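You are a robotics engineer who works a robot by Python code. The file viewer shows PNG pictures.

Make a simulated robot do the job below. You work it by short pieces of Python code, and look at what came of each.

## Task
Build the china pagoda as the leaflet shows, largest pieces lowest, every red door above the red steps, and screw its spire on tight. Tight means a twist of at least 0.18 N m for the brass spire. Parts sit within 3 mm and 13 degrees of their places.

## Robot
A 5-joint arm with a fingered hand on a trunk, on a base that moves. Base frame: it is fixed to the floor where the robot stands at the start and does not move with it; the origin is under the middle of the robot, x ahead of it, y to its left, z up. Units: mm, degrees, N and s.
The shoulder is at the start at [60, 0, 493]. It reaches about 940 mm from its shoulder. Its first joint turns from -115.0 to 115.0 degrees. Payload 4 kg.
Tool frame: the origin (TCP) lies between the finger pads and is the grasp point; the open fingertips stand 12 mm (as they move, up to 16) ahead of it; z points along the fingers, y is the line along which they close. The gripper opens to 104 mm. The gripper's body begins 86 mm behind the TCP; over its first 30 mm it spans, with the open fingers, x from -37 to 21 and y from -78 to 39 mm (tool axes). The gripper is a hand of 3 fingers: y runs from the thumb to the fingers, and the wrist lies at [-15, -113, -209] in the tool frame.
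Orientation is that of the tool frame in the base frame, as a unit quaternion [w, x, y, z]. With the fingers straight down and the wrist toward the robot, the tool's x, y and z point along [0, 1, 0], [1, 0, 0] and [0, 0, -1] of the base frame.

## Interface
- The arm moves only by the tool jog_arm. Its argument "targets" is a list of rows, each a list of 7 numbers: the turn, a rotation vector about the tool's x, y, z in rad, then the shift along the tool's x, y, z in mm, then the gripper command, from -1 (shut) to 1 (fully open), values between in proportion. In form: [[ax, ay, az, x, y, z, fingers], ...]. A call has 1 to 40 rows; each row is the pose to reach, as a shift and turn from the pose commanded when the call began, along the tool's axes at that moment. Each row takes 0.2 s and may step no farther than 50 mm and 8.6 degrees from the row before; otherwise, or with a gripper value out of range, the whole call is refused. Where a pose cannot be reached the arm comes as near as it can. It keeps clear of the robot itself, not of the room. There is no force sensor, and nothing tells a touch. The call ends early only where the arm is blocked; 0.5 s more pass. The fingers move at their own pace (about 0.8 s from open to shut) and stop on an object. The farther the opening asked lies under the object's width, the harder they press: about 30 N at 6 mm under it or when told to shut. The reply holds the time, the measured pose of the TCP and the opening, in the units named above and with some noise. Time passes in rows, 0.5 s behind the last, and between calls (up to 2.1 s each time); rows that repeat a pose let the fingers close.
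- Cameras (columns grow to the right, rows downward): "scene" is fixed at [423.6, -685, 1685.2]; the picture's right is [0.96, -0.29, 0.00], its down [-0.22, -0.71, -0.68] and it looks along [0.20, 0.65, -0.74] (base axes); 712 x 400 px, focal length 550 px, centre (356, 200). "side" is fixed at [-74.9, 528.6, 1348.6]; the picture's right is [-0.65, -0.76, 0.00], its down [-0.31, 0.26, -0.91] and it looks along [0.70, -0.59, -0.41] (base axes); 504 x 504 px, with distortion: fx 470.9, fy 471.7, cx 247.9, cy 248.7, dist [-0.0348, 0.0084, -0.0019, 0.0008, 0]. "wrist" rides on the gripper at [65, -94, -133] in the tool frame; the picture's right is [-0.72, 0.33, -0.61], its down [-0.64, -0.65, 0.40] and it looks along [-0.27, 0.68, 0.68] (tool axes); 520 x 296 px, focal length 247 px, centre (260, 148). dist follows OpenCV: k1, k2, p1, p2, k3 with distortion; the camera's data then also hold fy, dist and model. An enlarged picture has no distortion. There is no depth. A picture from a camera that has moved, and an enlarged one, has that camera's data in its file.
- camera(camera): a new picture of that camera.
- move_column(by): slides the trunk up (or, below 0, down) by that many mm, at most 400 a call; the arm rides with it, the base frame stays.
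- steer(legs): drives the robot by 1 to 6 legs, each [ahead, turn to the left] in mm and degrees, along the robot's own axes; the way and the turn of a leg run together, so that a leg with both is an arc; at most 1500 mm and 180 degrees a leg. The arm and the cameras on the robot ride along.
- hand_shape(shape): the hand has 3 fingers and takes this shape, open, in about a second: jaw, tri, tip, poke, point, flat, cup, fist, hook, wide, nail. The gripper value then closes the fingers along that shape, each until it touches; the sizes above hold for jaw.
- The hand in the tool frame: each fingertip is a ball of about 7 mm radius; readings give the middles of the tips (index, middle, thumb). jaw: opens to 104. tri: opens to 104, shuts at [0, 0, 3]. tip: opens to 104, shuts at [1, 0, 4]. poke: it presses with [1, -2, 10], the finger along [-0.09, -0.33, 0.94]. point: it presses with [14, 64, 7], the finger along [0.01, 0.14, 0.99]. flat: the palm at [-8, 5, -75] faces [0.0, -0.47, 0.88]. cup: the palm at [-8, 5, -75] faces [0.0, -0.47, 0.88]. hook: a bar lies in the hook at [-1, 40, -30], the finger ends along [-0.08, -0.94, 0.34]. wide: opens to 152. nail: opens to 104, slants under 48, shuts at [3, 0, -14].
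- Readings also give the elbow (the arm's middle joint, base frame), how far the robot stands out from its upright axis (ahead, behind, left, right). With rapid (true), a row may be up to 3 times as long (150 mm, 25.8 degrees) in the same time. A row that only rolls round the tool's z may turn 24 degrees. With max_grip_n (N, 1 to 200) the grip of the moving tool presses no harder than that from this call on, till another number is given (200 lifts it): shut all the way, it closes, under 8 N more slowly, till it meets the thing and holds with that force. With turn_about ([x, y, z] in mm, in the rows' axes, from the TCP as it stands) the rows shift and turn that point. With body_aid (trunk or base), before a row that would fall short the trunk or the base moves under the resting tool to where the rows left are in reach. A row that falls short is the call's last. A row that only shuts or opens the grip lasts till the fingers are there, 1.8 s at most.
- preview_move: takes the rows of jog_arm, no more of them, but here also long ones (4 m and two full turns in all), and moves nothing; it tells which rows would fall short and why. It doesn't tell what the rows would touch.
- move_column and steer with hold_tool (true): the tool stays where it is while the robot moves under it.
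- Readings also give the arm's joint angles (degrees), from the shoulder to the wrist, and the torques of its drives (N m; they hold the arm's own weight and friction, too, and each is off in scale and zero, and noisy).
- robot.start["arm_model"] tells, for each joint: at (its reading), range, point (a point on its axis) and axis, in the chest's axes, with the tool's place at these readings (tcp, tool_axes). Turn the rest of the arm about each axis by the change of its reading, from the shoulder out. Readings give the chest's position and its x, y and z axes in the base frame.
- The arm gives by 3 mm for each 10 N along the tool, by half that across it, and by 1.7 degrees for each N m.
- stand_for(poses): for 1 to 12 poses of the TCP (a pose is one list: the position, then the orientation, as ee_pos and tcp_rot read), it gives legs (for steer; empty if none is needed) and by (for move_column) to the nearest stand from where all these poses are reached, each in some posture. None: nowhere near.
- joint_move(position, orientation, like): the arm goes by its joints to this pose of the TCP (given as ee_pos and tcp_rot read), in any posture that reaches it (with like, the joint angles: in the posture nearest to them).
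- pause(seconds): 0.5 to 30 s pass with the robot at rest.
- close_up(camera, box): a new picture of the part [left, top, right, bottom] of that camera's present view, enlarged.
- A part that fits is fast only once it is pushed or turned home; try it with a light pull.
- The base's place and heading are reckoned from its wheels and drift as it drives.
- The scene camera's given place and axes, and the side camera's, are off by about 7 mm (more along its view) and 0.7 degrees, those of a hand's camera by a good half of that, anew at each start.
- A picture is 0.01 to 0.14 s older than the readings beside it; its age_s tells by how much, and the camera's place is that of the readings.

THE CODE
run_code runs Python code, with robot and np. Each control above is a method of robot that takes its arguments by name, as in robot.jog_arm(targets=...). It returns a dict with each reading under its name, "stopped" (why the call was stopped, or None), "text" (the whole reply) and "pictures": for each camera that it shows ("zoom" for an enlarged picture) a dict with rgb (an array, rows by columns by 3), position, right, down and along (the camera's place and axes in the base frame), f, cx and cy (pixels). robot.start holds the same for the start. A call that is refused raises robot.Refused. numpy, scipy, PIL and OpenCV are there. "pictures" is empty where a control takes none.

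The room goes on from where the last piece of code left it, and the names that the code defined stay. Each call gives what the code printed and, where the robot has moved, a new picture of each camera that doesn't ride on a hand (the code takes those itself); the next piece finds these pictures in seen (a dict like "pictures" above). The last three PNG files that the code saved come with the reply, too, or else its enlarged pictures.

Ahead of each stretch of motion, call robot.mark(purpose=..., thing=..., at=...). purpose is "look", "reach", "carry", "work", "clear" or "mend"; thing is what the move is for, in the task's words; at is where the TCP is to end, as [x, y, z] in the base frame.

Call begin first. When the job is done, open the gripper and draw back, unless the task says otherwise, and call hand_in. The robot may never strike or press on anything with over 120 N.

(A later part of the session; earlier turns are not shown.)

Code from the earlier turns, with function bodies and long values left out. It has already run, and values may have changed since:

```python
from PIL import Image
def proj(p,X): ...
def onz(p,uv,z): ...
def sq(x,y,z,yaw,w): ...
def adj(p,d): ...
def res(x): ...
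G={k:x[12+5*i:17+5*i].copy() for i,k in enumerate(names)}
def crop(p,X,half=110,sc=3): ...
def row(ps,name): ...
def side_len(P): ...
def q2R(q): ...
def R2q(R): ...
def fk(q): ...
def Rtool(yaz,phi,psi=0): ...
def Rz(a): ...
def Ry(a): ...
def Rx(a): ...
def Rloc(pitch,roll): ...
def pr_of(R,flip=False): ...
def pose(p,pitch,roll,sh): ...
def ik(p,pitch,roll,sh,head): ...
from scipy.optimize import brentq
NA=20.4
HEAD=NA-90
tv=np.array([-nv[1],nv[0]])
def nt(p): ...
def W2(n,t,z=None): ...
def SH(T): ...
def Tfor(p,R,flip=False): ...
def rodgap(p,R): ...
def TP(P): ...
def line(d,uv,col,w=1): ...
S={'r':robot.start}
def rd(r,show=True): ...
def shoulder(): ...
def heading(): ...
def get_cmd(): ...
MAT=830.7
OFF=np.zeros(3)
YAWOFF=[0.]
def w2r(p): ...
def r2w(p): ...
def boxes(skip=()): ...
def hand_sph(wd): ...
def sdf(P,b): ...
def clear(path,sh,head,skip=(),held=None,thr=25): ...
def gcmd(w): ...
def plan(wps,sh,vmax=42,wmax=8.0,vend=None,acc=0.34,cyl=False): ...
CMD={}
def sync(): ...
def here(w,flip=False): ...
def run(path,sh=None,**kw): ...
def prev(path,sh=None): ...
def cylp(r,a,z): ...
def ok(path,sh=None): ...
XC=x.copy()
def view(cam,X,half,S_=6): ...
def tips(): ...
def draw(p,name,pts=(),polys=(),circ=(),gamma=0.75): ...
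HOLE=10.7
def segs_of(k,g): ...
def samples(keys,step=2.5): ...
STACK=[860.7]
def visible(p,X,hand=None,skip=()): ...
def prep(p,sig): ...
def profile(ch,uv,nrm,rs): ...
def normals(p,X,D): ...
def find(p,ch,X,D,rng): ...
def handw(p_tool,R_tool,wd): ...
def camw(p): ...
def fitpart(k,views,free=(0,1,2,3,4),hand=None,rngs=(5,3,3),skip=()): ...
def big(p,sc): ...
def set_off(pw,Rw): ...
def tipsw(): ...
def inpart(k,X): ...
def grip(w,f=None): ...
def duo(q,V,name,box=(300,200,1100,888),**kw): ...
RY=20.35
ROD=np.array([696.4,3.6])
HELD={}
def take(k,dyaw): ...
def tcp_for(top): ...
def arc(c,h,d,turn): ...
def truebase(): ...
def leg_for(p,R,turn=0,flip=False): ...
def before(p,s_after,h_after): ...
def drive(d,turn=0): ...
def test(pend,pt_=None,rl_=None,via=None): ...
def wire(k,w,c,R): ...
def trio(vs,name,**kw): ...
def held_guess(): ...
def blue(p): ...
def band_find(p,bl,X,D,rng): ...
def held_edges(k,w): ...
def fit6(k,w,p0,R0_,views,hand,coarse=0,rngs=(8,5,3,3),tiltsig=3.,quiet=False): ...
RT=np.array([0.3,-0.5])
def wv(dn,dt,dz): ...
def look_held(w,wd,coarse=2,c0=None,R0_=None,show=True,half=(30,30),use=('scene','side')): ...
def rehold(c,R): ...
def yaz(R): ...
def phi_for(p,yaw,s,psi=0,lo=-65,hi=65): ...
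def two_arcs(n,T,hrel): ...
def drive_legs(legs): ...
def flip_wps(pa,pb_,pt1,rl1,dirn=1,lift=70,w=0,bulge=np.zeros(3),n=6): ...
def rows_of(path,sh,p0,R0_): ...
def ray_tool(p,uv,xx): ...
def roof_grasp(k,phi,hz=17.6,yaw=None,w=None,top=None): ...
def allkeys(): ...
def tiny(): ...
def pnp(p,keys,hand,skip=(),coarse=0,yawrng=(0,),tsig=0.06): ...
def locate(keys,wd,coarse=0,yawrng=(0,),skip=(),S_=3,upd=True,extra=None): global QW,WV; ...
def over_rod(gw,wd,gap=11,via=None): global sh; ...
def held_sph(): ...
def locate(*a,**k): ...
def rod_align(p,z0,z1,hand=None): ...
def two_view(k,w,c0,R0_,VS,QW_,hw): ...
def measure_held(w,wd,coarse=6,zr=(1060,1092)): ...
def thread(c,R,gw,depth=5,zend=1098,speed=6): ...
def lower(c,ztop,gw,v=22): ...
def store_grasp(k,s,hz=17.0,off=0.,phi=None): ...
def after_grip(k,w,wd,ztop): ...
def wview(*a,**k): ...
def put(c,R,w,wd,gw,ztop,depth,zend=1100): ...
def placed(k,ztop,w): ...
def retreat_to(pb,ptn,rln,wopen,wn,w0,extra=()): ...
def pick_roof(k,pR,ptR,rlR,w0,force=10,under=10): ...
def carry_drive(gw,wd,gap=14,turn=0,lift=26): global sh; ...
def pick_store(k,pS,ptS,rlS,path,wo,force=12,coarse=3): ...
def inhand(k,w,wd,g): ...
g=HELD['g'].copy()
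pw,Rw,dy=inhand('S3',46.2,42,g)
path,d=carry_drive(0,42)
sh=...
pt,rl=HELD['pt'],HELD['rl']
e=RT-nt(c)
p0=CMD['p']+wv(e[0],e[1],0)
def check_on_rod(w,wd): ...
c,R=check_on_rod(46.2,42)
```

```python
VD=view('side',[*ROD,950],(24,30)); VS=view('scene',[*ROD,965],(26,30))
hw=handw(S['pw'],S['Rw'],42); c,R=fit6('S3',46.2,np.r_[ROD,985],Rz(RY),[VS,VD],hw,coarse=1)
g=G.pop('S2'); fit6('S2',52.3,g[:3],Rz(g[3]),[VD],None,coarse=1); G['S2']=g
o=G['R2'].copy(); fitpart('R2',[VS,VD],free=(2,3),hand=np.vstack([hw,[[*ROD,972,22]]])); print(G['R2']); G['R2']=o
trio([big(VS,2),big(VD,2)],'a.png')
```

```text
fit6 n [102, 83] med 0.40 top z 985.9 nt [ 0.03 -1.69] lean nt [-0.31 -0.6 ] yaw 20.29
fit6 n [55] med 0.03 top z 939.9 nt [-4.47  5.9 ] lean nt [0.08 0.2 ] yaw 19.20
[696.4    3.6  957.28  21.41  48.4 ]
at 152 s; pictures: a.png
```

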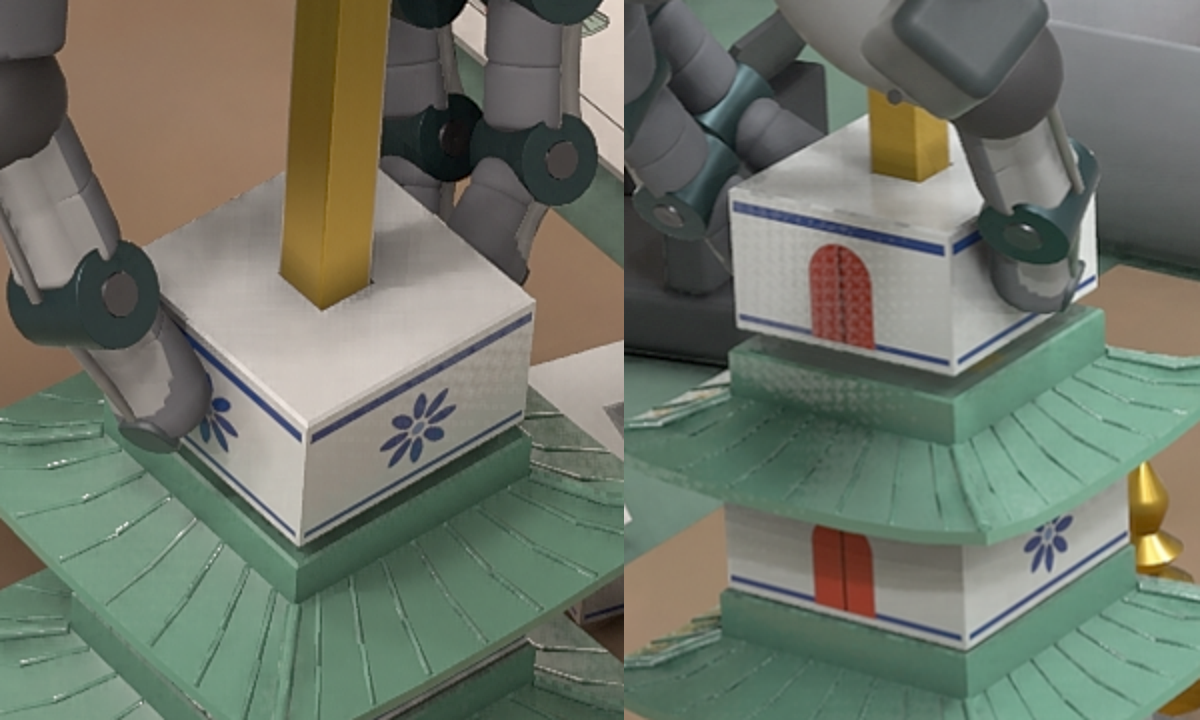

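```python
pt,rl=HELD['pt'],HELD['rl']; run(np.array([[*(CMD['p']-[0,0,2.0]),pt,rl,0],[*(CMD['p']-[0,0,3.0]),pt,rl,0]]))
VD=view('side',[*ROD,950],(24,30)); VS=view('scene',[*ROD,965],(26,30))
c,R=fit6('S3',46.2,np.r_[ROD,983],Rz(RY),[VS,VD],hw,coarse=1)
placed('S3',983.3,46.2); OFF[2]=1.6
pR,RR=roof_grasp('R3',-35); _,ptR,rlR=pr_of(RR); leg_for(pR,RR,0)
Rg=Rz(-YAWOFF[0])@pose(w2r(pR),ptR,rlR,sh)[0]; print('misalign',yaz(Rg)-yaz(RR))
pb=w2r(pR+[0,0,45])
path=retreat_to(pb,ptR,rlR,58,54,0,extra=[[*w2r(W2(-115,58,975)),ptR,rlR,56]])
robot.mark(purpose='clear',thing='third storey',at=[float(v) for v in pb])
if ok(path):
    run(path); locate(allkeys(),54,coarse=2); print(inpart('R3',tipsw()))
    trio([big(VD,2)],'a.png')
```

```text
t 153.1 stop None ee [695.3, 25.0, 976.0] w 41.1 q [-58.9, 43.8, 83.6, 6.9, -41.9] tq [0.69, -19.22, -10.13, -0.76, 0.02] base [-21.7, 218.1, -69.2] chest z 1134.7
fit6 n [99, 86] med 0.25 top z 982.6 nt [-0.01 -1.28] lean nt [0.03 0.09] yaw 20.55
leg 0.3 0 shoulder nt [-592.01  396.17] head -91.1 q [-55.  45. 118. -35. -46.] D 424
misalign -0.05795705363458481
rows 11 clear {'R2': (7.7, 0, 0), 'R2e': (15.3, 0, 0), 'S2': (24.6, 0, 0), 'S3': (3.0, 0, 18), 'rod': (13.3, 0, 27)}
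 q min [-61.  27.  83. -30. -46. 411.] max [-55.  44. 120.   9. -42. 568.]
every row is in reach
t 156.6 stop None ee [554.7, 10.6, 900.5] w 55.2 q [-55.3, 36.9, 120.0, -30.1, -45.6] tq [-0.03, -16.81, -6.78, -0.87, 0.03] base [-21.7, 218.1, -69.2] chest z 1134.7
pnp {'n': 410, 'med': 0.49, 'inl': 0.94} tool w [553.59  -0.41 899.25] shift [-0.31 -1.06  1.43] rot [ 0.07 -0.19  0.15] dz 0.2
[[ 34.62  -0.63  64.37]
 [ 32.66 -15.38  74.5 ]
 [-36.25  -0.74  63.29]]
at 157 s; pictures: scene, side, a.png
```

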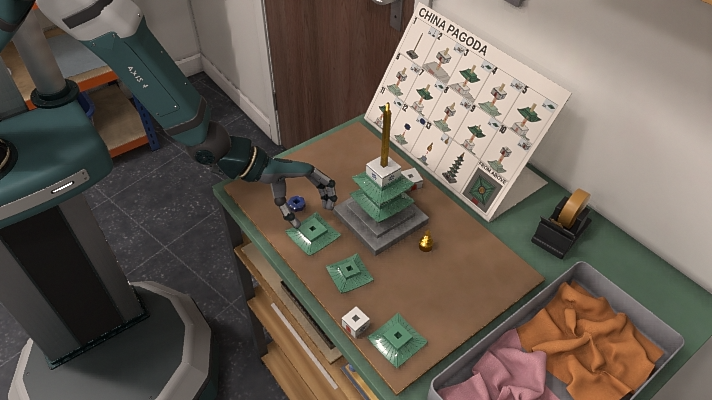

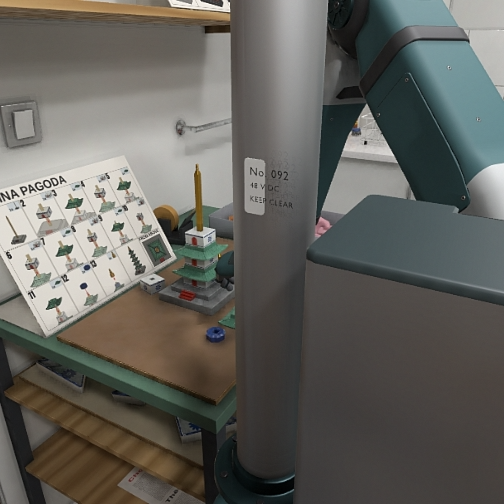

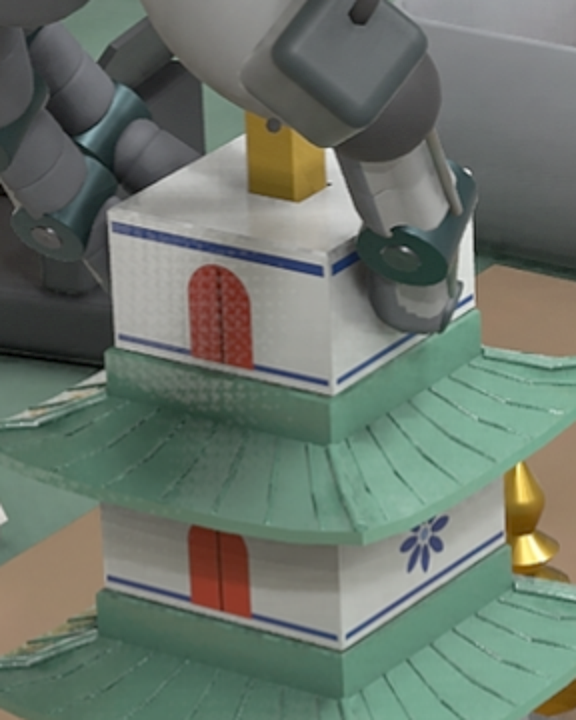

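```python
robot.mark(purpose='reach',thing='third roof',at=[float(v) for v in w2r(pR)])
GW=pick_roof('R3',pR,ptR,rlR,54)
VS=view('scene',G['R3'][:3],(30,26)); u=proj(QW,G['R3'][:3]).astype(int)
duo(QW,VS,'a.png',box=(u[0]-250,u[1]-200,u[0]+170,u[1]+200),circ=tipsw(),polys=[sq(*G['R3'])])
take('R3',RY-G['R3'][3]); HELD['h']=20; path,d=carry_drive(GW,38)
```

```text
rows 4 clear {'R3': (5.1, 3, 0), 'R3e': (3.5, 3, 18), 'mat': (10.4, 3, 18)}
 q min [-55.  39. 118. -35. -46. 416.] max [-55.  45. 119. -32. -46. 424.]
t 157.8 stop None ee [555.6, 10.5, 854.3] w 52.2 q [-55.4, 44.4, 117.8, -35.3, -45.5] tq [-0.1, -17.54, -5.95, -1.04, 0.05] base [-21.7, 218.1, -69.2] chest z 1134.7
pnp {'n': 305, 'med': 0.49, 'inl': 0.9} tool w [553.76   0.9  852.  ] shift [-0.14  0.25 -0.51] rot [ 0.09 -0.19 -0.31] dz 0.7
contacts [[ 26.16   0.35  16.84]
 [-26.18   0.32  16.74]]
t 158.9 stop None ee [556.3, 10.7, 854.0] w 35.8 q [-55.4, 44.3, 117.8, -35.3, -45.5] tq [0.38, -16.84, -5.6, -0.75, 0.02] base [-21.7, 218.1, -69.2] chest z 1134.7
[[6.3, 25.2, 3.5], [-10.5, 23.6, 3.6], [0.3, -27.4, 2.7]]
pnp {'n': 248, 'med': 0.43, 'inl': 0.92} tool w [555.45   2.28 852.77] shift [1.69 1.37 0.77] rot [ 0.07 -0.13 -0.34] dz -0.1
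fit6 n [83, 56] med 0.36 top z 849.8 nt [-134.14   47.33] lean nt [-1.88  0.05] yaw 23.72
[[ 27.44   1.59  17.81]
 [ 23.91 -12.09  27.04]
 [-25.51   1.41  17.33]]
held [ 1.13 -1.8   2.66] az -15.892406616837752 -> -19.25743309739981
leg -105.0 0 shoulder nt [-584.49  505.19] head -91.6 q [-52.  41.  60.  26. -46.] D 639
rows 14 clear {'held-B': (22.0, 0), 'mat': (21.6, 0, 0), 'held-mat': (10.5, 0), 'rod': (-1.8, 9, 5), 'held-rod': (8.9, 9)}
 q min [-55.  29.  60. -34. -46. 416.] max [-52.  43. 119.  26. -46. 639.]
pre nt [  -1.09 -104.96]
at 159 s; pictures: scene, side, a.png
```

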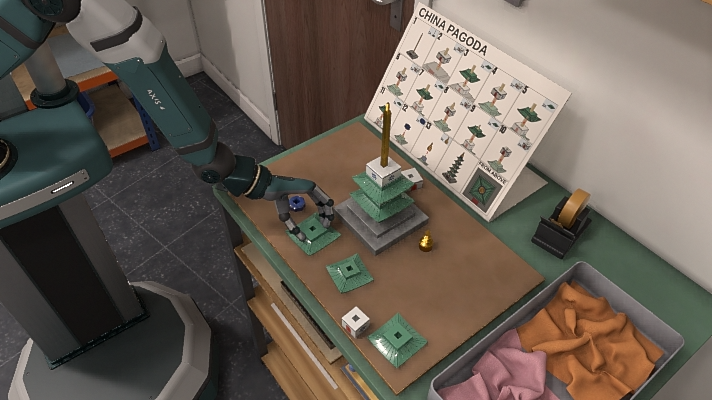

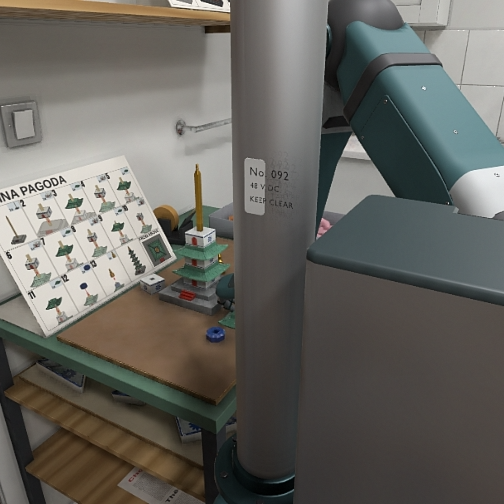

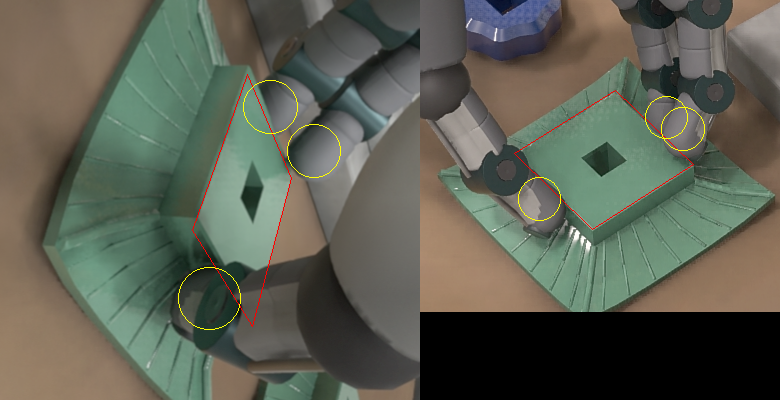

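```python
def segs_of(k,g):
    L=[]; stacked=np.linalg.norm(g[:2]-ROD)<3 and k[0] in 'SR'; covered=stacked and g[2]<STACK[0]-3
    if k[0] in 'SRBU' and not covered:
        P=sq(*g); L+=[(P[i],P[(i+1)%4],0.6) for i in range(4)]
    if k[0] in 'SR' and not stacked:
        P=sq(*g[:4],HOLE); L+=[(P[i],P[(i+1)%4],1.5) for i in range(4)]
    return L
G['R3']=HELD['g'].copy(); OFF[:]+=[1.69,1.37,0.77]; locate(allkeys(),38); take('R3',RY-G['R3'][3]); HELD['h']=20
pt,rl=HELD['pt'],HELD['rl']
robot.mark(purpose='carry',thing='third roof',at=[float(v) for v in w2r(tcp_for([*ROD,1003.5]))])
d,s2,h2=leg_for(tcp_for([*ROD,1158]),HELD['Rp'],0)
run(plan([here(GW),[*(CMD['p']+[0,0,16]),pt,rl,GW,10],[*(CMD['p']+[0,0,60]),pt,rl,GW,25]],sh))
cc,_=look_held(42,38,coarse=2,use=('scene',),show=False)
if abs(cc[2]-held_guess()[0][2])<8:
    drive(d,0); locate(allkeys(),38,coarse=6,extra=held_sph()); path=over_rod(GW,38,gap=13,via=[])
```

```text
pnp {'n': 292, 'med': 0.48, 'inl': 0.89} tool w [554.06   0.86 852.55] shift [ 0.35 -0.11  0.55] rot [ 0.05 -0.25  0.39] dz 0.1
held [ 1.82 -0.01  2.1 ] az -15.502932442444697 -> -18.86795892300676
leg -104.1 0 shoulder nt [-589.41  500.42] head -91.2 q [-52.  41.  61.  25. -46.] D 637
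t 160.4 stop None ee [554.1, 11.3, 914.6] w 35.6 q [-55.4, 34.9, 120.2, -28.3, -45.5] tq [-0.15, -16.54, -7.19, -1.15, 0.07] base [-21.7, 218.1, -69.2] chest z 1132.8
fit6 n [87] med 0.42 top z 902.6 nt [-131.04   52.01] lean nt [-0.69  0.21] yaw 22.96
t 161.8 stop None ee [516.4, 112.3, 914.7] w 35.3 q [-55.4, 35.0, 120.1, -28.3, -45.5] tq [0.15, -17.03, -7.36, -1.08, 0.02] base [-61.7, 315.4, -68.8] chest z 1132.9
pnp {'n': 52, 'med': 0.49, 'inl': 1.0} tool w [521.71 101.23 912.68] shift [1.82 2.   0.13] rot [-0.   -0.   -0.01] dz 1.4
yaw at rod 20.11579273326365
rows 13 clear {'held-rod': (11.3, 9)}
 q min [-55.  21.  60. -26. -46. 414.] max [-52.  41. 120.  26. -46. 639.]
at 162 s; pictures: scene, side, a.png
```

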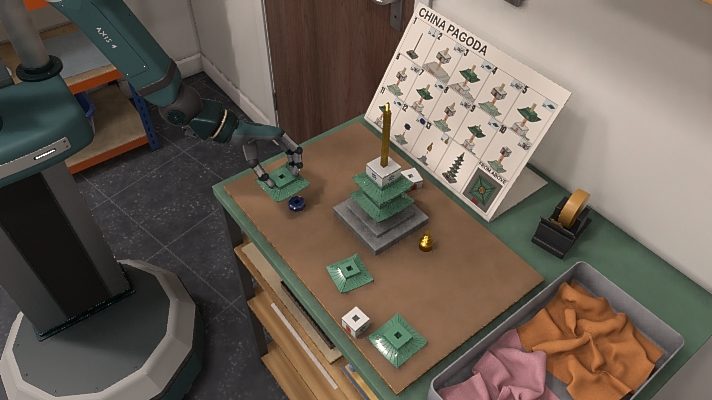

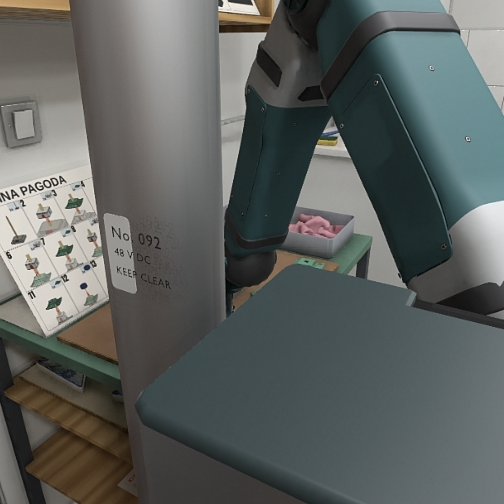

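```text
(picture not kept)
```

```python
if ok(path):
    run(path); c,R=measure_held(42,38,coarse=6)
```

```text
every row is in reach
t 164.9 stop None ee [694.4, 18.8, 1162.2] w 35.3 q [-51.8, 41.0, 60.2, 25.9, -45.7] tq [-0.16, -21.35, -12.36, -1.15, 0.08] base [-61.7, 315.3, -68.8] chest z 1133.7
pnp {'n': 230, 'med': 0.49, 'inl': 0.96} tool w [ 696.06    2.27 1160.54] shift [-0.65 -0.63 -1.21] rot [0.07 0.12 0.35] dz 2.6
 rod edges [-0.07 -0.4 ]
 rod edges [0.14 0.29]
fit6 n [70] med 0.07 top z 1158.1 nt [-0.89 -0.62] lean nt [ 0.67 -1.51] yaw 19.25
fit6 n [101] med 0.34 top z 1161.5 nt [-6.49 -3.85] lean nt [ 1.29 -2.86] yaw 20.83
 two views: nt [-2.05  1.11] z [1158.97 1156.75] lean [ 0.98 -2.19] yaw 20.04
 tips in part [[ 25.73   1.16  -1.68]
 [ 22.51 -12.38   7.86]
 [-27.19  -0.52  -2.51]]
at 165 s; pictures: scene, side, a.png
```

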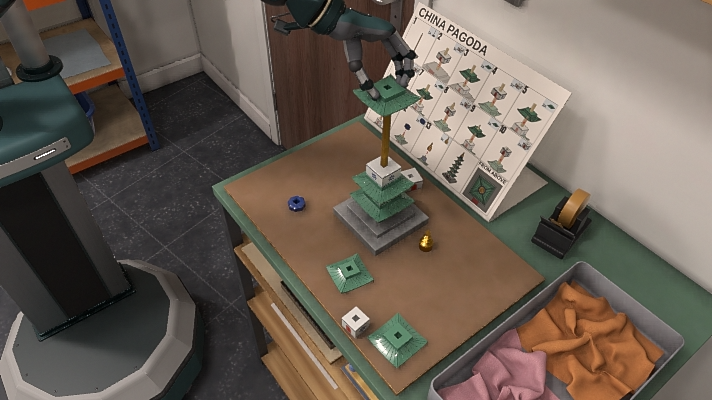

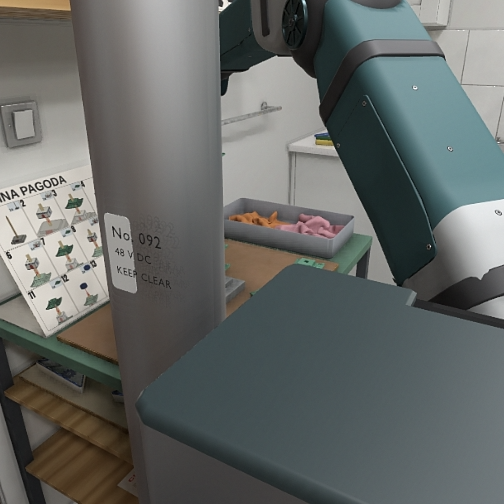

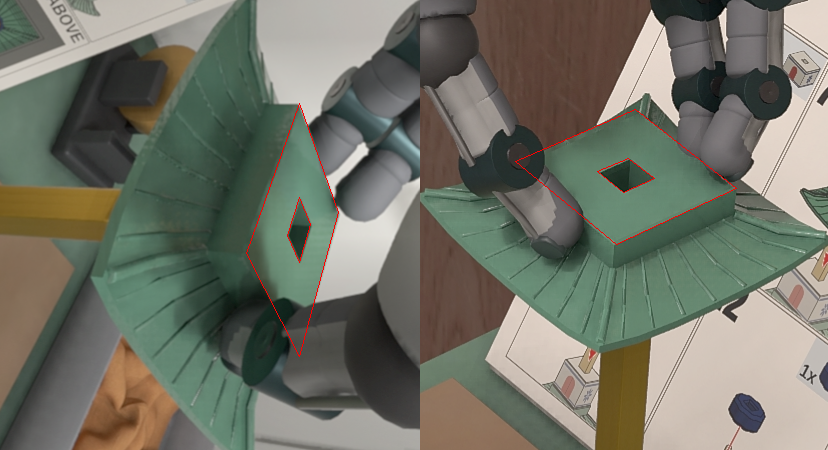

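```python
c[2]=1159.0
res_=put(c,R,42,38,GW,1003.0,8)
```

```text
shift [ 2.48 -1.91]
t 167.4 stop None ee [699.1, 17.6, 1104.6] w 36.0 q [-51.8, 43.7, 65.0, 18.3, -45.7] tq [-0.04, -21.94, -12.38, -1.22, 0.06] base [-61.7, 315.3, -68.8] chest z 1133.7
pnp {'n': 220, 'med': 0.5, 'inl': 0.87} tool w [ 700.84    0.29 1101.45] shift [ 1.78 -1.05 -0.09] rot [0.11 0.07 0.11] dz 2.7
 hand off [ 1.43 -1.9 ]
 expected z 1100.0 wrist z,yaw [1100.79   17.01] scene z,yaw [1098.23   18.95]
t 169.2 stop None ee [698.1, 17.0, 1005.7] w 35.9 q [-51.8, 49.8, 70.4, 6.7, -45.7] tq [0.2, -22.23, -10.18, -0.8, 0.02] base [-61.7, 315.3, -68.8] chest z 1133.7
pnp {'n': 261, 'med': 0.48, 'inl': 1.0} tool w [ 698.52    1.74 1005.48] shift [-0.54  0.4   1.74] rot [-0.  -0.1 -0.2] dz 0.8
 hand off [-0.22  0.27]
 expected z 1003.0 wrist z,yaw [1002.97   21.22] scene z,yaw [1001.41   19.45]
at 169 s; pictures: scene, side, a.png
```

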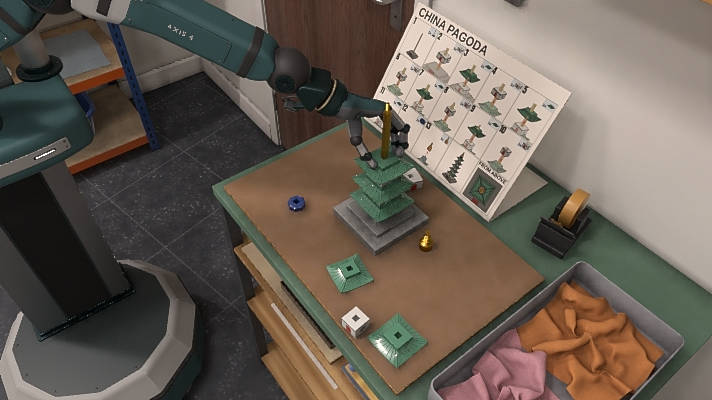

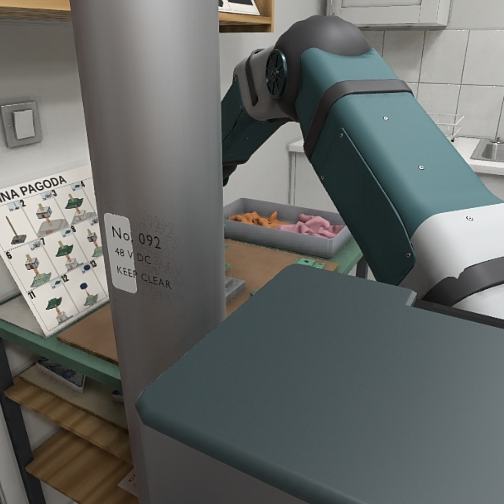

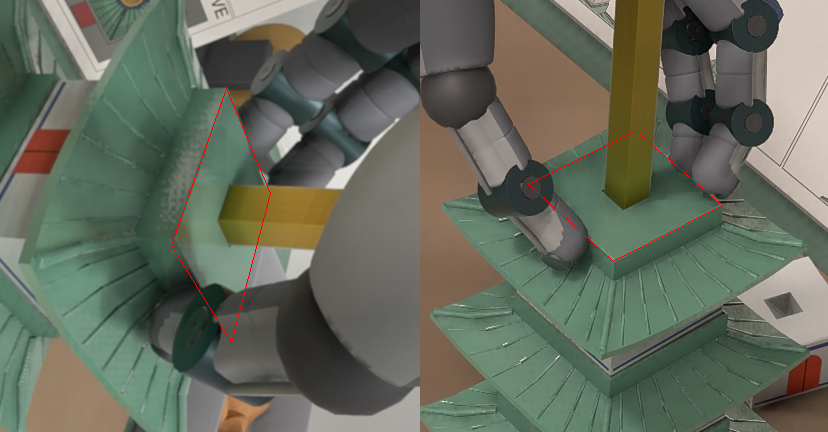

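```python
placed('R3',1003.0,42.)
import io,contextlib
def minclear(path,s,skip=(),held=None):
    o,y=OFF.copy(),YAWOFF[0]; OFF[:]=0; YAWOFF[0]=0
    f=io.StringIO()
    with contextlib.redirect_stdout(f): clear(np.array(path),s,HEAD-1.2,skip=skip,held=held,thr=30)
    OFF[:]=o; YAWOFF[0]=y
    return f.getvalue().split('\n')[0].split('clear')[1]
NL=-590
for T in (420,470,500,540):
    for ph in (-14,-20,-26,-32):
        p=np.r_[G['S4'][:2],MAT+17]; _,pt_,rl_=pr_of(Rtool(0,ph,0)); R_,_=pose(p,pt_,rl_,SH(T)); q,D,_,_=ik(p,pt_,rl_,SH(T),HEAD)
        print(T,ph,'mis %.1f'%(yaz(R_)-G['S4'][3]),'D %.0f'%D,minclear([[*(p+[0,0,dz]),pt_,rl_,50] for dz in (0,15,30)],SH(T),skip=('S4',)))
```

```text
420 -14 mis 4.2 D 686  {'B': (4.0, 0, 18), 'U': (21.5, 0, 20), 'R1e': (22.0, 0, 23), 'R2e': (23.7, 0, 32), 'S3': (20.9, 0, 39), 'R3': (20.8, 0, 40), 'R3e': (-2.0, 0, 39), 'mat': (5.2, 0, 0), 'leaflet': (27.3, 0, 0)}
420 -20 mis 11.3 D 679  {'B': (3.6, 0, 18), 'U': (19.9, 0, 20), 'R1e': (20.0, 0, 23), 'R2e': (24.0, 2, 23), 'S3': (25.7, 0, 39), 'R3': (26.8, 0, 40), 'R3e': (4.2, 0, 39), 'mat': (4.7, 0, 0), 'leaflet': (27.1, 0, 0)}
420 -26 mis 17.4 D 669  {'B': (3.6, 0, 18), 'U': (18.3, 0, 20), 'R1e': (18.0, 0, 23), 'R2e': (22.9, 2, 23), 'R3e': (11.3, 0, 39), 'mat': (4.2, 0, 0), 'leaflet': (27.3, 0, 0)}
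420 -32 mis 22.7 D 659  {'B': (3.1, 0, 19), 'U': (16.8, 0, 20), 'R1e': (16.0, 1, 22), 'R2e': (22.3, 2, 23), 'R3e': (19.1, 0, 39), 'mat': (3.9, 0, 0), 'leaflet': (27.6, 0, 0)}
470 -14 mis 1.2 D 711  {'B': (4.4, 0, 18), 'U': (22.4, 0, 20), 'R1e': (23.7, 0, 22), 'R2e': (25.2, 0, 32), 'S3': (24.7, 0, 39), 'R3': (25.2, 0, 40), 'R3e': (1.7, 0, 39), 'mat': (5.2, 0, 0), 'leaflet': (27.4, 0, 0)}
470 -20 mis 8.2 D 703  {'B': (3.7, 0, 18), 'U': (20.6, 0, 20), 'R1e': (21.9, 0, 22), 'R2e': (26.4, 2, 23), 'S3': (29.8, 0, 39), 'R3e': (8.0, 0, 39), 'mat': (4.7, 0, 0), 'leaflet': (27.1, 0, 0)}
470 -26 mis 14.4 D 694  {'B': (3.6, 0, 18), 'U': (19.0, 0, 20), 'R1e': (20.0, 1, 22), 'R2e': (25.5, 2, 23), 'R3e': (15.2, 0, 39), 'mat': (4.2, 0, 0), 'leaflet': (27.1, 0, 0)}
470 -32 mis 19.6 D 683  {'B': (3.2, 0, 19), 'U': (17.4, 0, 20), 'R1e': (18.0, 1, 22), 'R3e': (23.2, 0, 39), 'mat': (3.9, 0, 0), 'leaflet': (27.3, 0, 0), 'R2e': (25.0, 2, 23)}
500 -14 mis -0.5 D 727  {'B': (4.6, 0, 18), 'U': (22.9, 0, 19), 'R1e': (24.7, 0, 22), 'R2e': (26.1, 0, 32), 'S3': (26.9, 0, 39), 'R3': (27.5, 0, 39), 'R3e': (3.8, 0, 39), 'mat': (5.2, 0, 0), 'leaflet': (27.5, 0, 0)}
500 -20 mis 6.5 D 719  {'B': (3.8, 0, 18), 'U': (21.1, 0, 20), 'R1e': (23.0, 0, 22), 'R2e': (27.7, 2, 23), 'R3e': (10.2, 0, 39), 'mat': (4.7, 0, 0), 'leaflet': (27.1, 0, 0)}
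500 -26 mis 12.6 D 710  {'B': (3.6, 0, 18), 'U': (19.4, 0, 20), 'R1e': (21.1, 1, 22), 'R2e': (26.9, 2, 23), 'R3e': (17.4, 0, 39), 'mat': (4.2, 0, 0), 'leaflet': (27.0, 0, 0)}
500 -32 mis 17.8 D 699  {'B': (3.3, 0, 19), 'U': (17.8, 0, 20), 'R1e': (19.1, 1, 22), 'R3e': (25.6, 0, 39), 'mat': (3.9, 0, 0), 'leaflet': (27.1, 0, 0), 'R2e': (26.6, 2, 23)}
540 -14 mis -2.7 D 749  {'B': (4.9, 0, 18), 'U': (23.4, 0, 19), 'R1e': (26.0, 0, 22), 'R2e': (27.3, 0, 31), 'S3': (29.6, 0, 39), 'R3e': (6.5, 0, 39), 'mat': (5.2, 0, 0), 'leaflet': (27.6, 0, 0)}
540 -20 mis 4.2 D 742  {'B': (4.0, 0, 18), 'U': (21.9, 0, 20), 'R1e': (24.4, 0, 22), 'R2e': (29.5, 2, 23), 'R3e': (12.9, 0, 39), 'mat': (4.7, 0, 0), 'leaflet': (27.1, 0, 0)}
540 -26 mis 10.4 D 733  {'B': (3.6, 0, 18), 'U': (20.0, 0, 20), 'R1e': (22.5, 1, 22), 'R3e': (20.3, 0, 39), 'mat': (4.2, 0, 0), 'leaflet': (27.0, 0, 0), 'R2e': (28.8, 2, 23)}
540 -32 mis 15.6 D 722  {'B': (3.5, 0, 19), 'U': (18.3, 0, 20), 'R1e': (20.7, 1, 22), 'R3e': (28.4, 0, 39), 'mat': (3.9, 0, 0), 'leaflet': (27.0, 0, 0), 'R2e': (28.6, 2, 23)}
at 169 s; pictures: none, as the robot has not moved
```

```python
locate(allkeys(),38); c_,h_=truebase(); print(nt(c_),h_-NA)
c2_,h2=arc(c_,h_,22,75); s2=np.r_[c2_+60*Rz(h2)[:2,0],1131]; print(nt(s2))
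pS=np.r_[G['S4'][:2],MAT+17.5]; _,ptS,rlS=pr_of(Rtool(0,-25)); R_,al=pose(pS,ptS,rlS,s2); print('mis',yaz(R_)-G['S4'][3],'gamma',al-NA,ik(pS,ptS,rlS,s2,h2)[:2])
print(minclear([[*(pS+[0,0,dz]),ptS,rlS,50] for dz in (0,15,30,50)],s2,skip=('S4',)))
pb=w2r(W2(-25,150,1010))
path=retreat_to(pb,ptS,rlS,52,54,GW)
robot.mark(purpose='clear',thing='third roof',at=[float(v) for v in pb])
def drive_hold(legs):
    c,h=truebase(); 
    for d,t in legs: c,h=arc(c,h,d,t)
    r=rd(robot.steer(legs=legs,hold_tool=True)); sync()
    ch=np.array(r['chest position']); YAWOFF[0]=heading()-h; z=OFF[2]; OFF[:]=0; OFF[:]=np.r_[(ch-w2r(np.r_[c,0]))[:2],z]
    print(r['text'].split('\n')[0]); return r
if ok(path):
    run(path)
    robot.mark(purpose='reach',thing='fourth storey',at=[float(v) for v in w2r(pS)])
    r=drive_hold([[22.,75.]]); sh=shoulder(); print(CMD['p'],pr_of(CMD['R']),pr_of(q2R(r['tcp_rot'])),pose(CMD['p'],*pr_of(CMD['R'])[1:],sh)[1])
    WV=wview(2); draw(WV,'a.png')
```

```text
pnp {'n': 288, 'med': 0.49, 'inl': 0.97} tool w [ 698.47    1.7  1005.5 ] shift [-0.59  0.36  1.75] rot [ 0.01 -0.11 -0.18] dz 0.8
[-589.53  559.48] -91.04004691589125
[-519.71  526.45]
mis 7.316623259780526 gamma -37.07193583749614 (array([ 21.03,  74.47,  44.95,  16.95, -37.77]), np.float64(669.9094592745586))
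 {'B': (3.7, 0, 18), 'U': (21.2, 0, 20), 'R1e': (24.3, 1, 22), 'R3e': (21.6, 0, 39), 'mat': (4.8, 0, 0), 'leaflet': (27.2, 0, 0), 'R2e': (28.2, 3, 22)}
rows 10 clear {'S3': (12.1, 0, 18), 'R3': (1.5, 0, 18), 'R3e': (3.3, 1, 18), 'rod': (12.5, 1, 27)}
 q min [-60.  34.  70.   4. -46. 535.] max [-52.  50.  92.   9. -38. 611.]
every row is in reach
t 172.6 stop None ee [615.6, 149.4, 1011.5] w 52.9 q [-60.1, 34.5, 92.7, 9.4, -37.8] tq [-0.37, -18.05, -10.72, -0.75, 0.08] base [-61.7, 315.3, -68.8] chest z 1133.7
t 176.3 stop None ee [612.7, 138.5, 1010.5] w 52.9 q [-39.4, 31.7, 97.5, 7.2, -38.4] tq [0.08, -18.03, -9.83, -0.82, 0.0] base [-58.7, 308.8, -49.7] chest z 1133.2
t: 176.3
[ 612.11  139.05 1010.31] (np.float64(-10.37837466235863), np.float64(46.48709715783143), np.float64(-38.43734424480823)) (np.float64(-10.301471991370269), np.float64(46.53802723624633), np.float64(-38.40616184224374)) -10.348846594317477
at 176 s; pictures: scene, side, a.png
```

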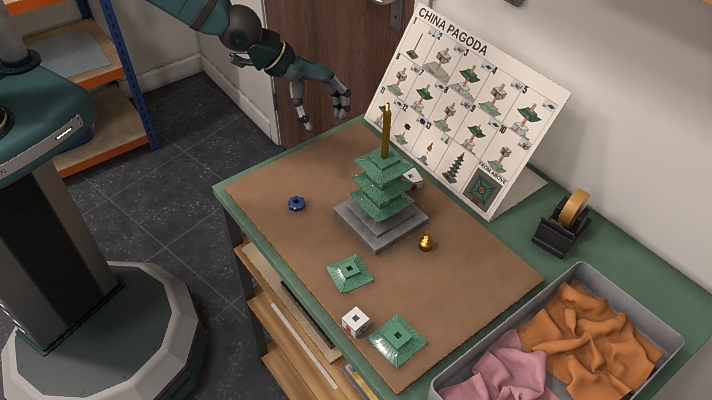

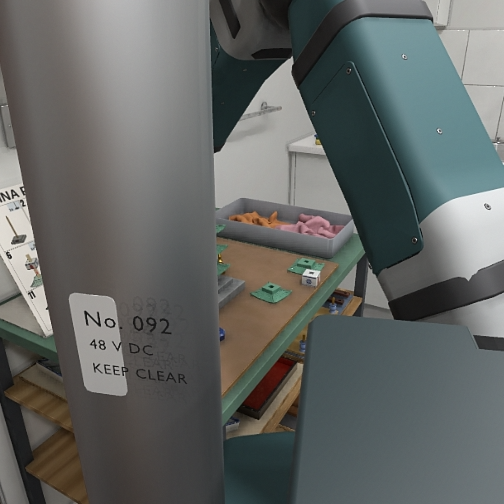

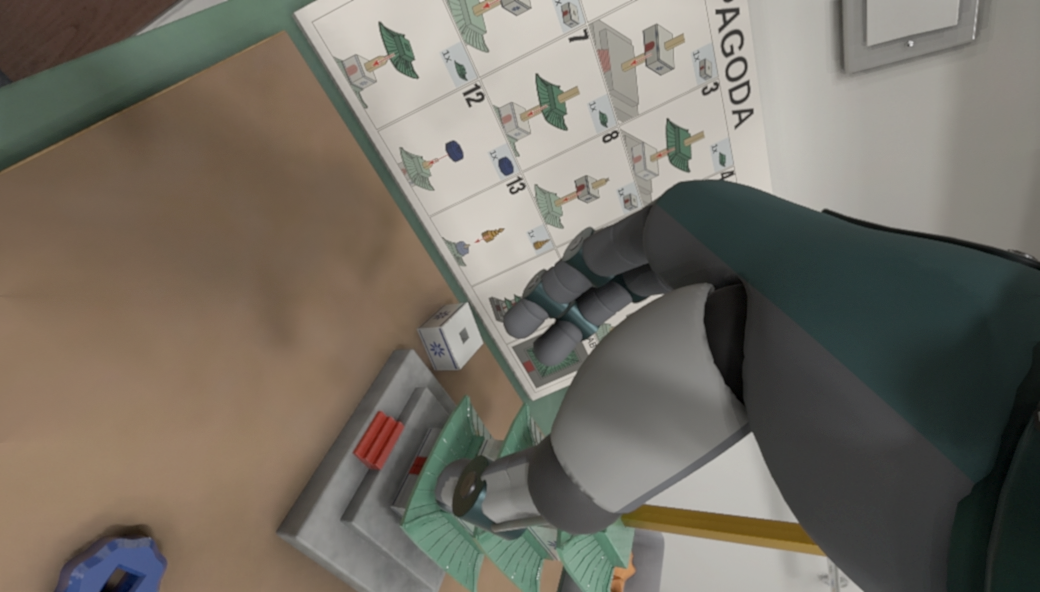

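```python
print(r['text'])
cs_=adj(robot.start['pictures']['scene'],XC[:6]); print('door foot',[nt(onz(cs_,uv,0)) for uv in [(280,146),(288,150),(210,72)]])
c1_,h1_=arc(c_,h_,22*19.2/75,19.2); ch=np.array(S['r']['chest position']); YAWOFF[0]=heading()-h1_; z=OFF[2]; OFF[:]=0; OFF[:]=np.r_[(ch-w2r(np.r_[c1_,0]))[:2],z]
locate(allkeys(),54,coarse=8,yawrng=(-1,0,1)); c_,h_=truebase(); print(nt(c_),h_-NA)
c2_,h2=arc(c_,h_,24,56); s2=np.r_[c2_+60*Rz(h2)[:2,0],shoulder()[2]-OFF[2]]; print(nt(s2),h2-NA)
R_,al=pose(pS,ptS,rlS,s2); print('mis',yaz(R_)-G['S4'][3],'gamma',al-NA,ik(pS,ptS,rlS,s2,h2)[:2])
```

```text
t: 176.3
ee_pos: [612.7, 138.5, 1010.5]
tcp_rot: [0.177, 0.563, 0.797, -0.129]
width: 52.9
shape: jaw
fingertips: [[6.0, 34.1, 3.5], [-10.8, 33.0, 4.8], [-0.3, -34.6, 2.4]]
joint angles: [-39.4, 31.7, 0.0, 97.5, 0.0, 7.2, -38.4]
joint torques: [0.08, -18.03, 0.37, -9.83, 0.06, -0.82, 0.0]
elbow: [186.7, 229.9, 1401.7]
trunk travel left (down, up): [-646.0, 344.0]
robot x, y, heading: [-58.7, 308.8, -49.7]
stands out: [600.0, 286.0, 468.0, 326.0]
chest position: [-57.8, 310.4, 1133.2]
chest axes: [[0.6461, -0.7632, -0.0001], [0.7632, 0.6461, -0.0002], [0.0002, 0.0, 1.0]]
cut short: leg 1
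door foot [array([ 389.84, 1147.82]), array([ 404.4 , 1102.99]), array([ 405.98, 1865.69])]
pnp {'n': 291, 'med': 0.29, 'inl': 0.98} tool w [ 618.18  132.92 1008.97] shift [ 2.08  6.37 -0.5 ] rot [0.   0.04 0.24] dz 1.3
[-586.26  556.82] -71.5974282026891
[-511.77  524.79] -15.597428202689102
mis 7.066302106552801 gamma -37.32225699072387 (array([ 21.72,  72.62,  48.87,  14.88, -37.77]), np.float64(662.8070201939113))
at 176 s; pictures: a.png
```

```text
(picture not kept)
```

```python
c2_,h2=arc(c_,h_,45,0); s2=np.r_[c2_+60*Rz(h2)[:2,0],shoulder()[2]-OFF[2]]; print(nt(s2),h2-NA)
_,ptS,rlS=pr_of(Rtool(0,-23.5)); R_,al=pose(pS,ptS,rlS,s2); print('mis',yaz(R_)-G['S4'][3],'gamma',al-NA,ik(pS,ptS,rlS,s2,h2)[:2])
print(minclear([[*(pS+[0,0,dz]),ptS,rlS,52] for dz in (0,15,30,50)],s2,skip=('S4',)))
pnow=r2w(CMD['p'])+np.r_[c2_-c_,0]; print(nt(pnow),minclear([[*pnow,*pr_of(CMD['R'])[1:],54]],s2))
drive(45,0); sh=shoulder(); locate(allkeys(),54,coarse=6,yawrng=(-.7,0,.7))
path=plan([here(54),[*w2r(pS+wv(-25,42,85)),ptS,rlS,54],[*w2r(pS+wv(0,10,40)),ptS,rlS,54]],sh); clear(path,sh,heading(),thr=35)
```

```text
[-553.12  457.19] -71.5974282026891
mis 11.318135462109273 gamma -31.671168692686866 (array([-39.93,  71.79,  50.24,  15.06, -35.85]), np.float64(660.1534027586342))
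 {'B': (2.6, 0, 18), 'U': (19.0, 0, 20), 'R1e': (20.6, 0, 22), 'R2e': (24.4, 3, 22), 'R3e': (12.9, 0, 39), 'mat': (4.9, 0, 0), 'leaflet': (26.4, 0, 0)}
[-14.03 105.78]  {}
t 177.4 stop None ee [643.9, 103.1, 1009.2] w 52.9 q [-39.4, 31.8, 97.5, 7.2, -38.4] tq [-0.21, -17.63, -10.15, -0.78, 0.08] base [-31.7, 276.7, -49.7] chest z 1133.1
pnp {'n': 295, 'med': 0.26, 'inl': 0.98} tool w [ 647.26   96.51 1008.24] shift [ 0.88 -1.35 -0.74] rot [0.   0.05 0.04] dz 1.7
rows 7 clear {'R2e': (30.1, 6, 22), 'R1e': (23.1, 5, 18), 'S4': (20.1, 6, 0), 'U': (30.9, 6, 18), 'B': (31.3, 6, 18), 'R3e': (34.1, 6, 32)}
 q min [-42.  34.  56.   8. -38. 523.] max [-40.  66.  95.  16. -36. 649.]
at 177 s; pictures: scene, side, a.png
```

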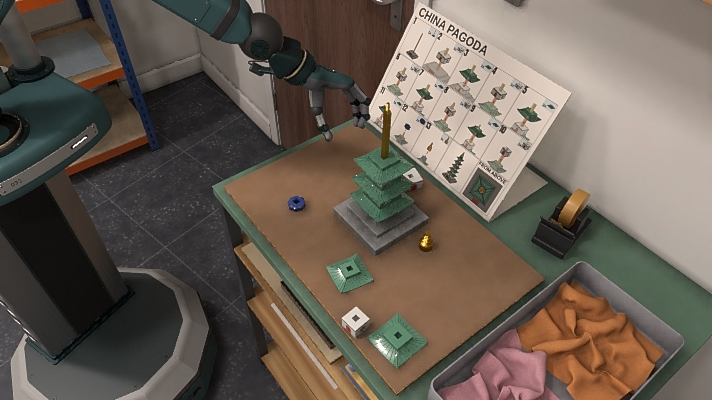

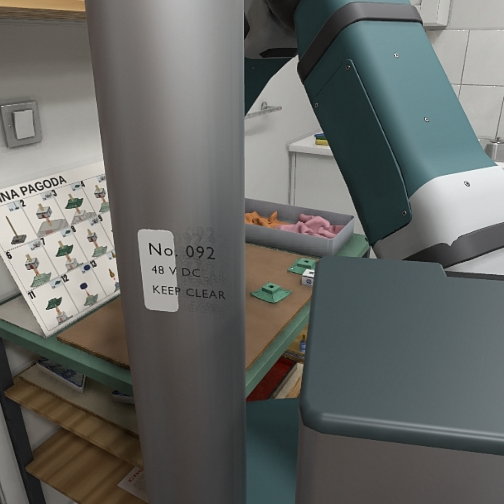

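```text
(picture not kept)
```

```python
pS=np.r_[G['S4'][:2],MAT+19]+2*Rz(G['S4'][3])[:,1]+1.0*Rz(G['S4'][3])[:,0]
if ok(path):
    run(path); locate(allkeys(),54,coarse=2); print(inpart('S4',tipsw()))
    path=plan([here(54),[*w2r(pS+[0,0,18]),ptS,rlS,54,20],[*w2r(pS),ptS,rlS,54,10]],sh); clear(path,sh,heading(),thr=20)
    run(path); locate(allkeys(),54); print(inpart('S4',tipsw()))
    grip(0,12); print(S['r']['fingertips']); after_grip('S4',40.2,36,857.1)
    VS=view('scene',G['S4'][:3]+[0,0,30],(44,44)); u=proj(QW,G['S4'][:3]).astype(int)
    duo(QW,VS,'a.png',box=(u[0]-250,u[1]-230,u[0]+170,u[1]+298),circ=tipsw(),polys=[sq(*G['S4'])])
```

```text
every row is in reach
t 179.3 stop None ee [778.5, 97.3, 888.7] w 52.9 q [-40.7, 65.7, 55.6, 15.9, -35.9] tq [-0.3, -24.03, -10.56, -0.87, 0.01] base [-31.7, 276.8, -49.7] chest z 1133.0
pnp {'n': 127, 'med': 0.47, 'inl': 1.0} tool w [782.42  88.63 887.3 ] shift [-2.97  2.2  -0.9 ] rot [ 0.01 -0.    0.27] dz 2.6
[[ 26.83  23.41  51.  ]
 [ 29.18   7.57  56.34]
 [-39.13   3.48  54.55]]
rows 4 clear {'S4': (5.0, 2, 18), 'B': (3.1, 3, 18), 'R3e': (14.2, 3, 39), 'mat': (6.4, 3, 0), 'U': (19.9, 3, 20)}
 q min [-40.  68.  49.  16. -36. 656.] max [-40.  72.  52.  17. -36. 662.]
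t 180.5 stop None ee [789.1, 86.8, 851.5] w 52.9 q [-40.0, 72.2, 48.9, 16.1, -36.0] tq [-0.11, -24.59, -10.57, -0.77, 0.04] base [-31.7, 276.8, -49.7] chest z 1133.0
pnp {'n': 80, 'med': 0.5, 'inl': 1.0} tool w [791.96  77.7  850.27] shift [ 2.05 -1.53  0.57] rot [-0.01 -0.04 -0.05] dz 2.1
[[ 35.46  11.22  13.99]
 [ 37.6   -4.65  19.33]
 [-30.75  -7.85  17.5 ]]
t 181.8 stop None ee [788.9, 86.8, 851.8] w 36.2 q [-40.0, 72.1, 49.0, 16.0, -36.0] tq [-0.69, -24.72, -9.97, -0.83, 0.1] base [-31.7, 276.8, -49.7] chest z 1133.0
[[6.2, 24.7, 3.8], [-11.3, 23.5, 3.6], [-0.3, -27.1, 2.8]]
pnp {'n': 41, 'med': 0.01, 'inl': 1.0} tool w [791.6   78.16 850.27] shift [-0.36  0.46  0.  ] rot [-0.   -0.    0.36] dz 2.1
fit6 n [58, 65] med 0.26 top z 856.9 nt [113.68  37.02] lean nt [ 0.55 -0.46] yaw 7.16
[[ 25.14   8.53  13.62]
 [ 26.78  -7.47  20.62]
 [-24.87  -6.06  17.15]]
at 182 s; pictures: scene, side, a.png
```

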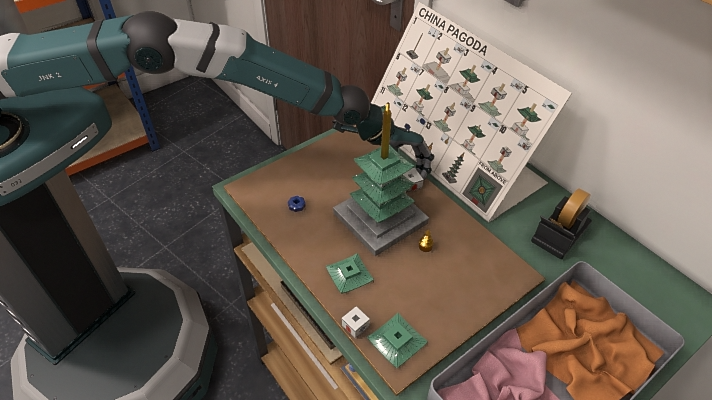

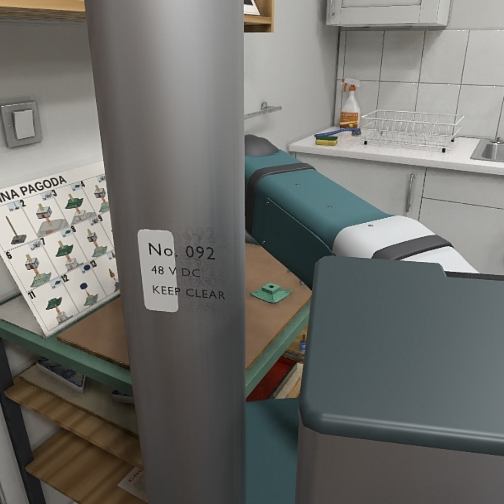

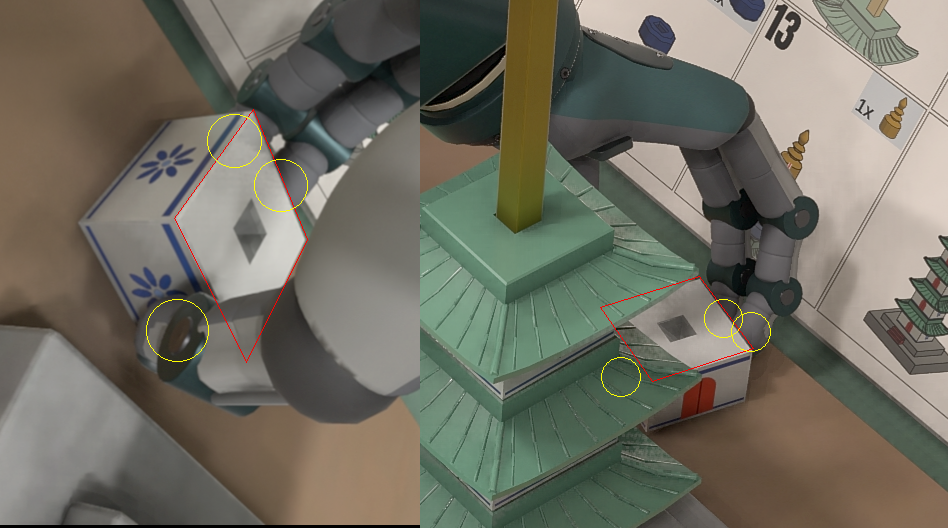

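```python
S['pw']=r2w(CMD['p']); zpick=CMD['p'][2]; take('S4',180); HELD['h']=27
pt1,rl1=HELD['pt'],HELD['rl']; a_pick=HELD['az']-180; y1=HELD['g'][3]
P4=W2(-150,228)
for Ts in (120,160,200,240):
    a_set=pose([*P4,848],180-pt1,rl1+180,SH(Ts))[1]; q,D,_,_=ik([*P4,848],180-pt1,rl1+180,SH(Ts),HEAD-1)
    yP=y1+a_set-a_pick; out=[]
    for ph in (-24,):
        _,p_,r_=pr_of(Rtool(0,ph))
        def err(T2):
            R2_,a2=pose([*(P4+8*Rz(yP)[:2,1]),848],p_,r_,SH(T2)); a3=pose([*(ROD+8*tv),1030],p_,r_,SH(T2))[1]; mis=yaz(R2_)-yP
            return yP+0.16*mis+a3-a2-RY,mis
        T2=brentq(lambda T:err(T)[0],0,700); out.append((round(T2),round(err(T2)[1],1),np.round(err(Ts),1)))
    print(Ts,q.round(0),round(D),'yaw at P',round(yP-NA,1),out)
for ph,off,mis in ((-24,8,0),(-24,8,8),(-21,9,0),(-21,9,6)):
    R_=Rtool(RY+mis,ph); _,p_,r_=pr_of(R_); T,_,_=Tfor([*(ROD+off*tv),1022],R_)
    print(ph,off,mis,round(T),minclear([[*(ROD+off*tv),z,p_,r_,36] for z in range(1022,1100,6)],SH(T)))
```

```text
held [-2.5  -1.55 -6.36] az -10.626972836916293 -> 169.37302716308372
Traceback (most recent call last):
  File "code78", line 12, in <module>
    T2=brentq(lambda T:err(T)[0],0,700); out.append((round(T2),round(err(T2)[1],1),np.round(err(Ts),1)))
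ValueError: f(a) and f(b) must have different signs
at 182 s; pictures: none, as the robot has not moved
```

```python
for Ts in (190,205,220,235,250):
    a_set=pose([*P4,848],180-pt1,rl1+180,SH(Ts))[1]; q,D,_,_=ik([*P4,848],180-pt1,rl1+180,SH(Ts),HEAD-1)
    yP=y1+a_set-a_pick; _,p_,r_=pr_of(Rtool(0,-23))
    def err(T2):
        R2_,a2=pose([*(P4+8*Rz(yP)[:2,1]),848],p_,r_,SH(T2)); a3=pose([*(ROD+8*tv),1030],p_,r_,SH(T2))[1]; mis=yaz(R2_)-yP
        return np.array([yP+0.16*mis+a3-a2-RY,mis])
    print(Ts,q.round(0),round(D),'yaw at P',round(yP-NA,1),err(Ts).round(1),err(300).round(1),err(340).round(1))
for ph,off,mis in ((-24,8,0),(-24,8,8),(-21,9,0),(-21,9,6)):
    R_=Rtool(RY+mis,ph); _,p_,r_=pr_of(R_); T,_,_=Tfor([*(ROD+off*tv),1022],R_)
    print(ph,off,mis,round(T),minclear([[*(ROD+off*tv),z,p_,r_,36] for z in range(1022,1100,6)],SH(T)))
```

```text
190 [-95.  58.  80.  85. 144.] 581 yaw at P 21.6 [ 0.3 12.8] [ 3.2 -1.6] [ 4.4 -6.7]
205 [-93.  58.  80.  85. 144.] 580 yaw at P 19.7 [-1.  12.8] [1.5 0.4] [ 2.7 -4.7]
220 [-91.  58.  80.  85. 144.] 579 yaw at P 17.7 [-2.3 12.8] [-0.1  2.3] [ 1.1 -2.7]
235 [-89.  58.  80.  85. 144.] 579 yaw at P 15.8 [-3.6 12.8] [-1.8  4.3] [-0.6 -0.7]
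250 [-87.  58.  80.  85. 144.] 580 yaw at P 13.8 [-4.8 12.8] [-3.4  6.3] [-2.3  1.2]
-24 8 0 337  {'S3': (26.1, 0, 0), 'R3': (6.9, 0, 0), 'R3e': (18.6, 0, 0), 'rod': (7.1, 2, 27)}
-24 8 8 237  {'S3': (26.1, 0, 0), 'R3': (6.7, 0, 0), 'R3e': (18.6, 0, 0), 'rod': (7.9, 2, 27)}
-21 9 0 297  {'S3': (26.3, 0, 0), 'R3': (7.2, 0, 0), 'R3e': (18.8, 0, 0), 'rod': (3.5, 2, 27)}
-21 9 6 224  {'S3': (26.3, 0, 0), 'R3': (7.0, 0, 0), 'R3e': (18.8, 0, 0), 'rod': (3.9, 0, 28)}
at 182 s; pictures: none, as the robot has not moved
```

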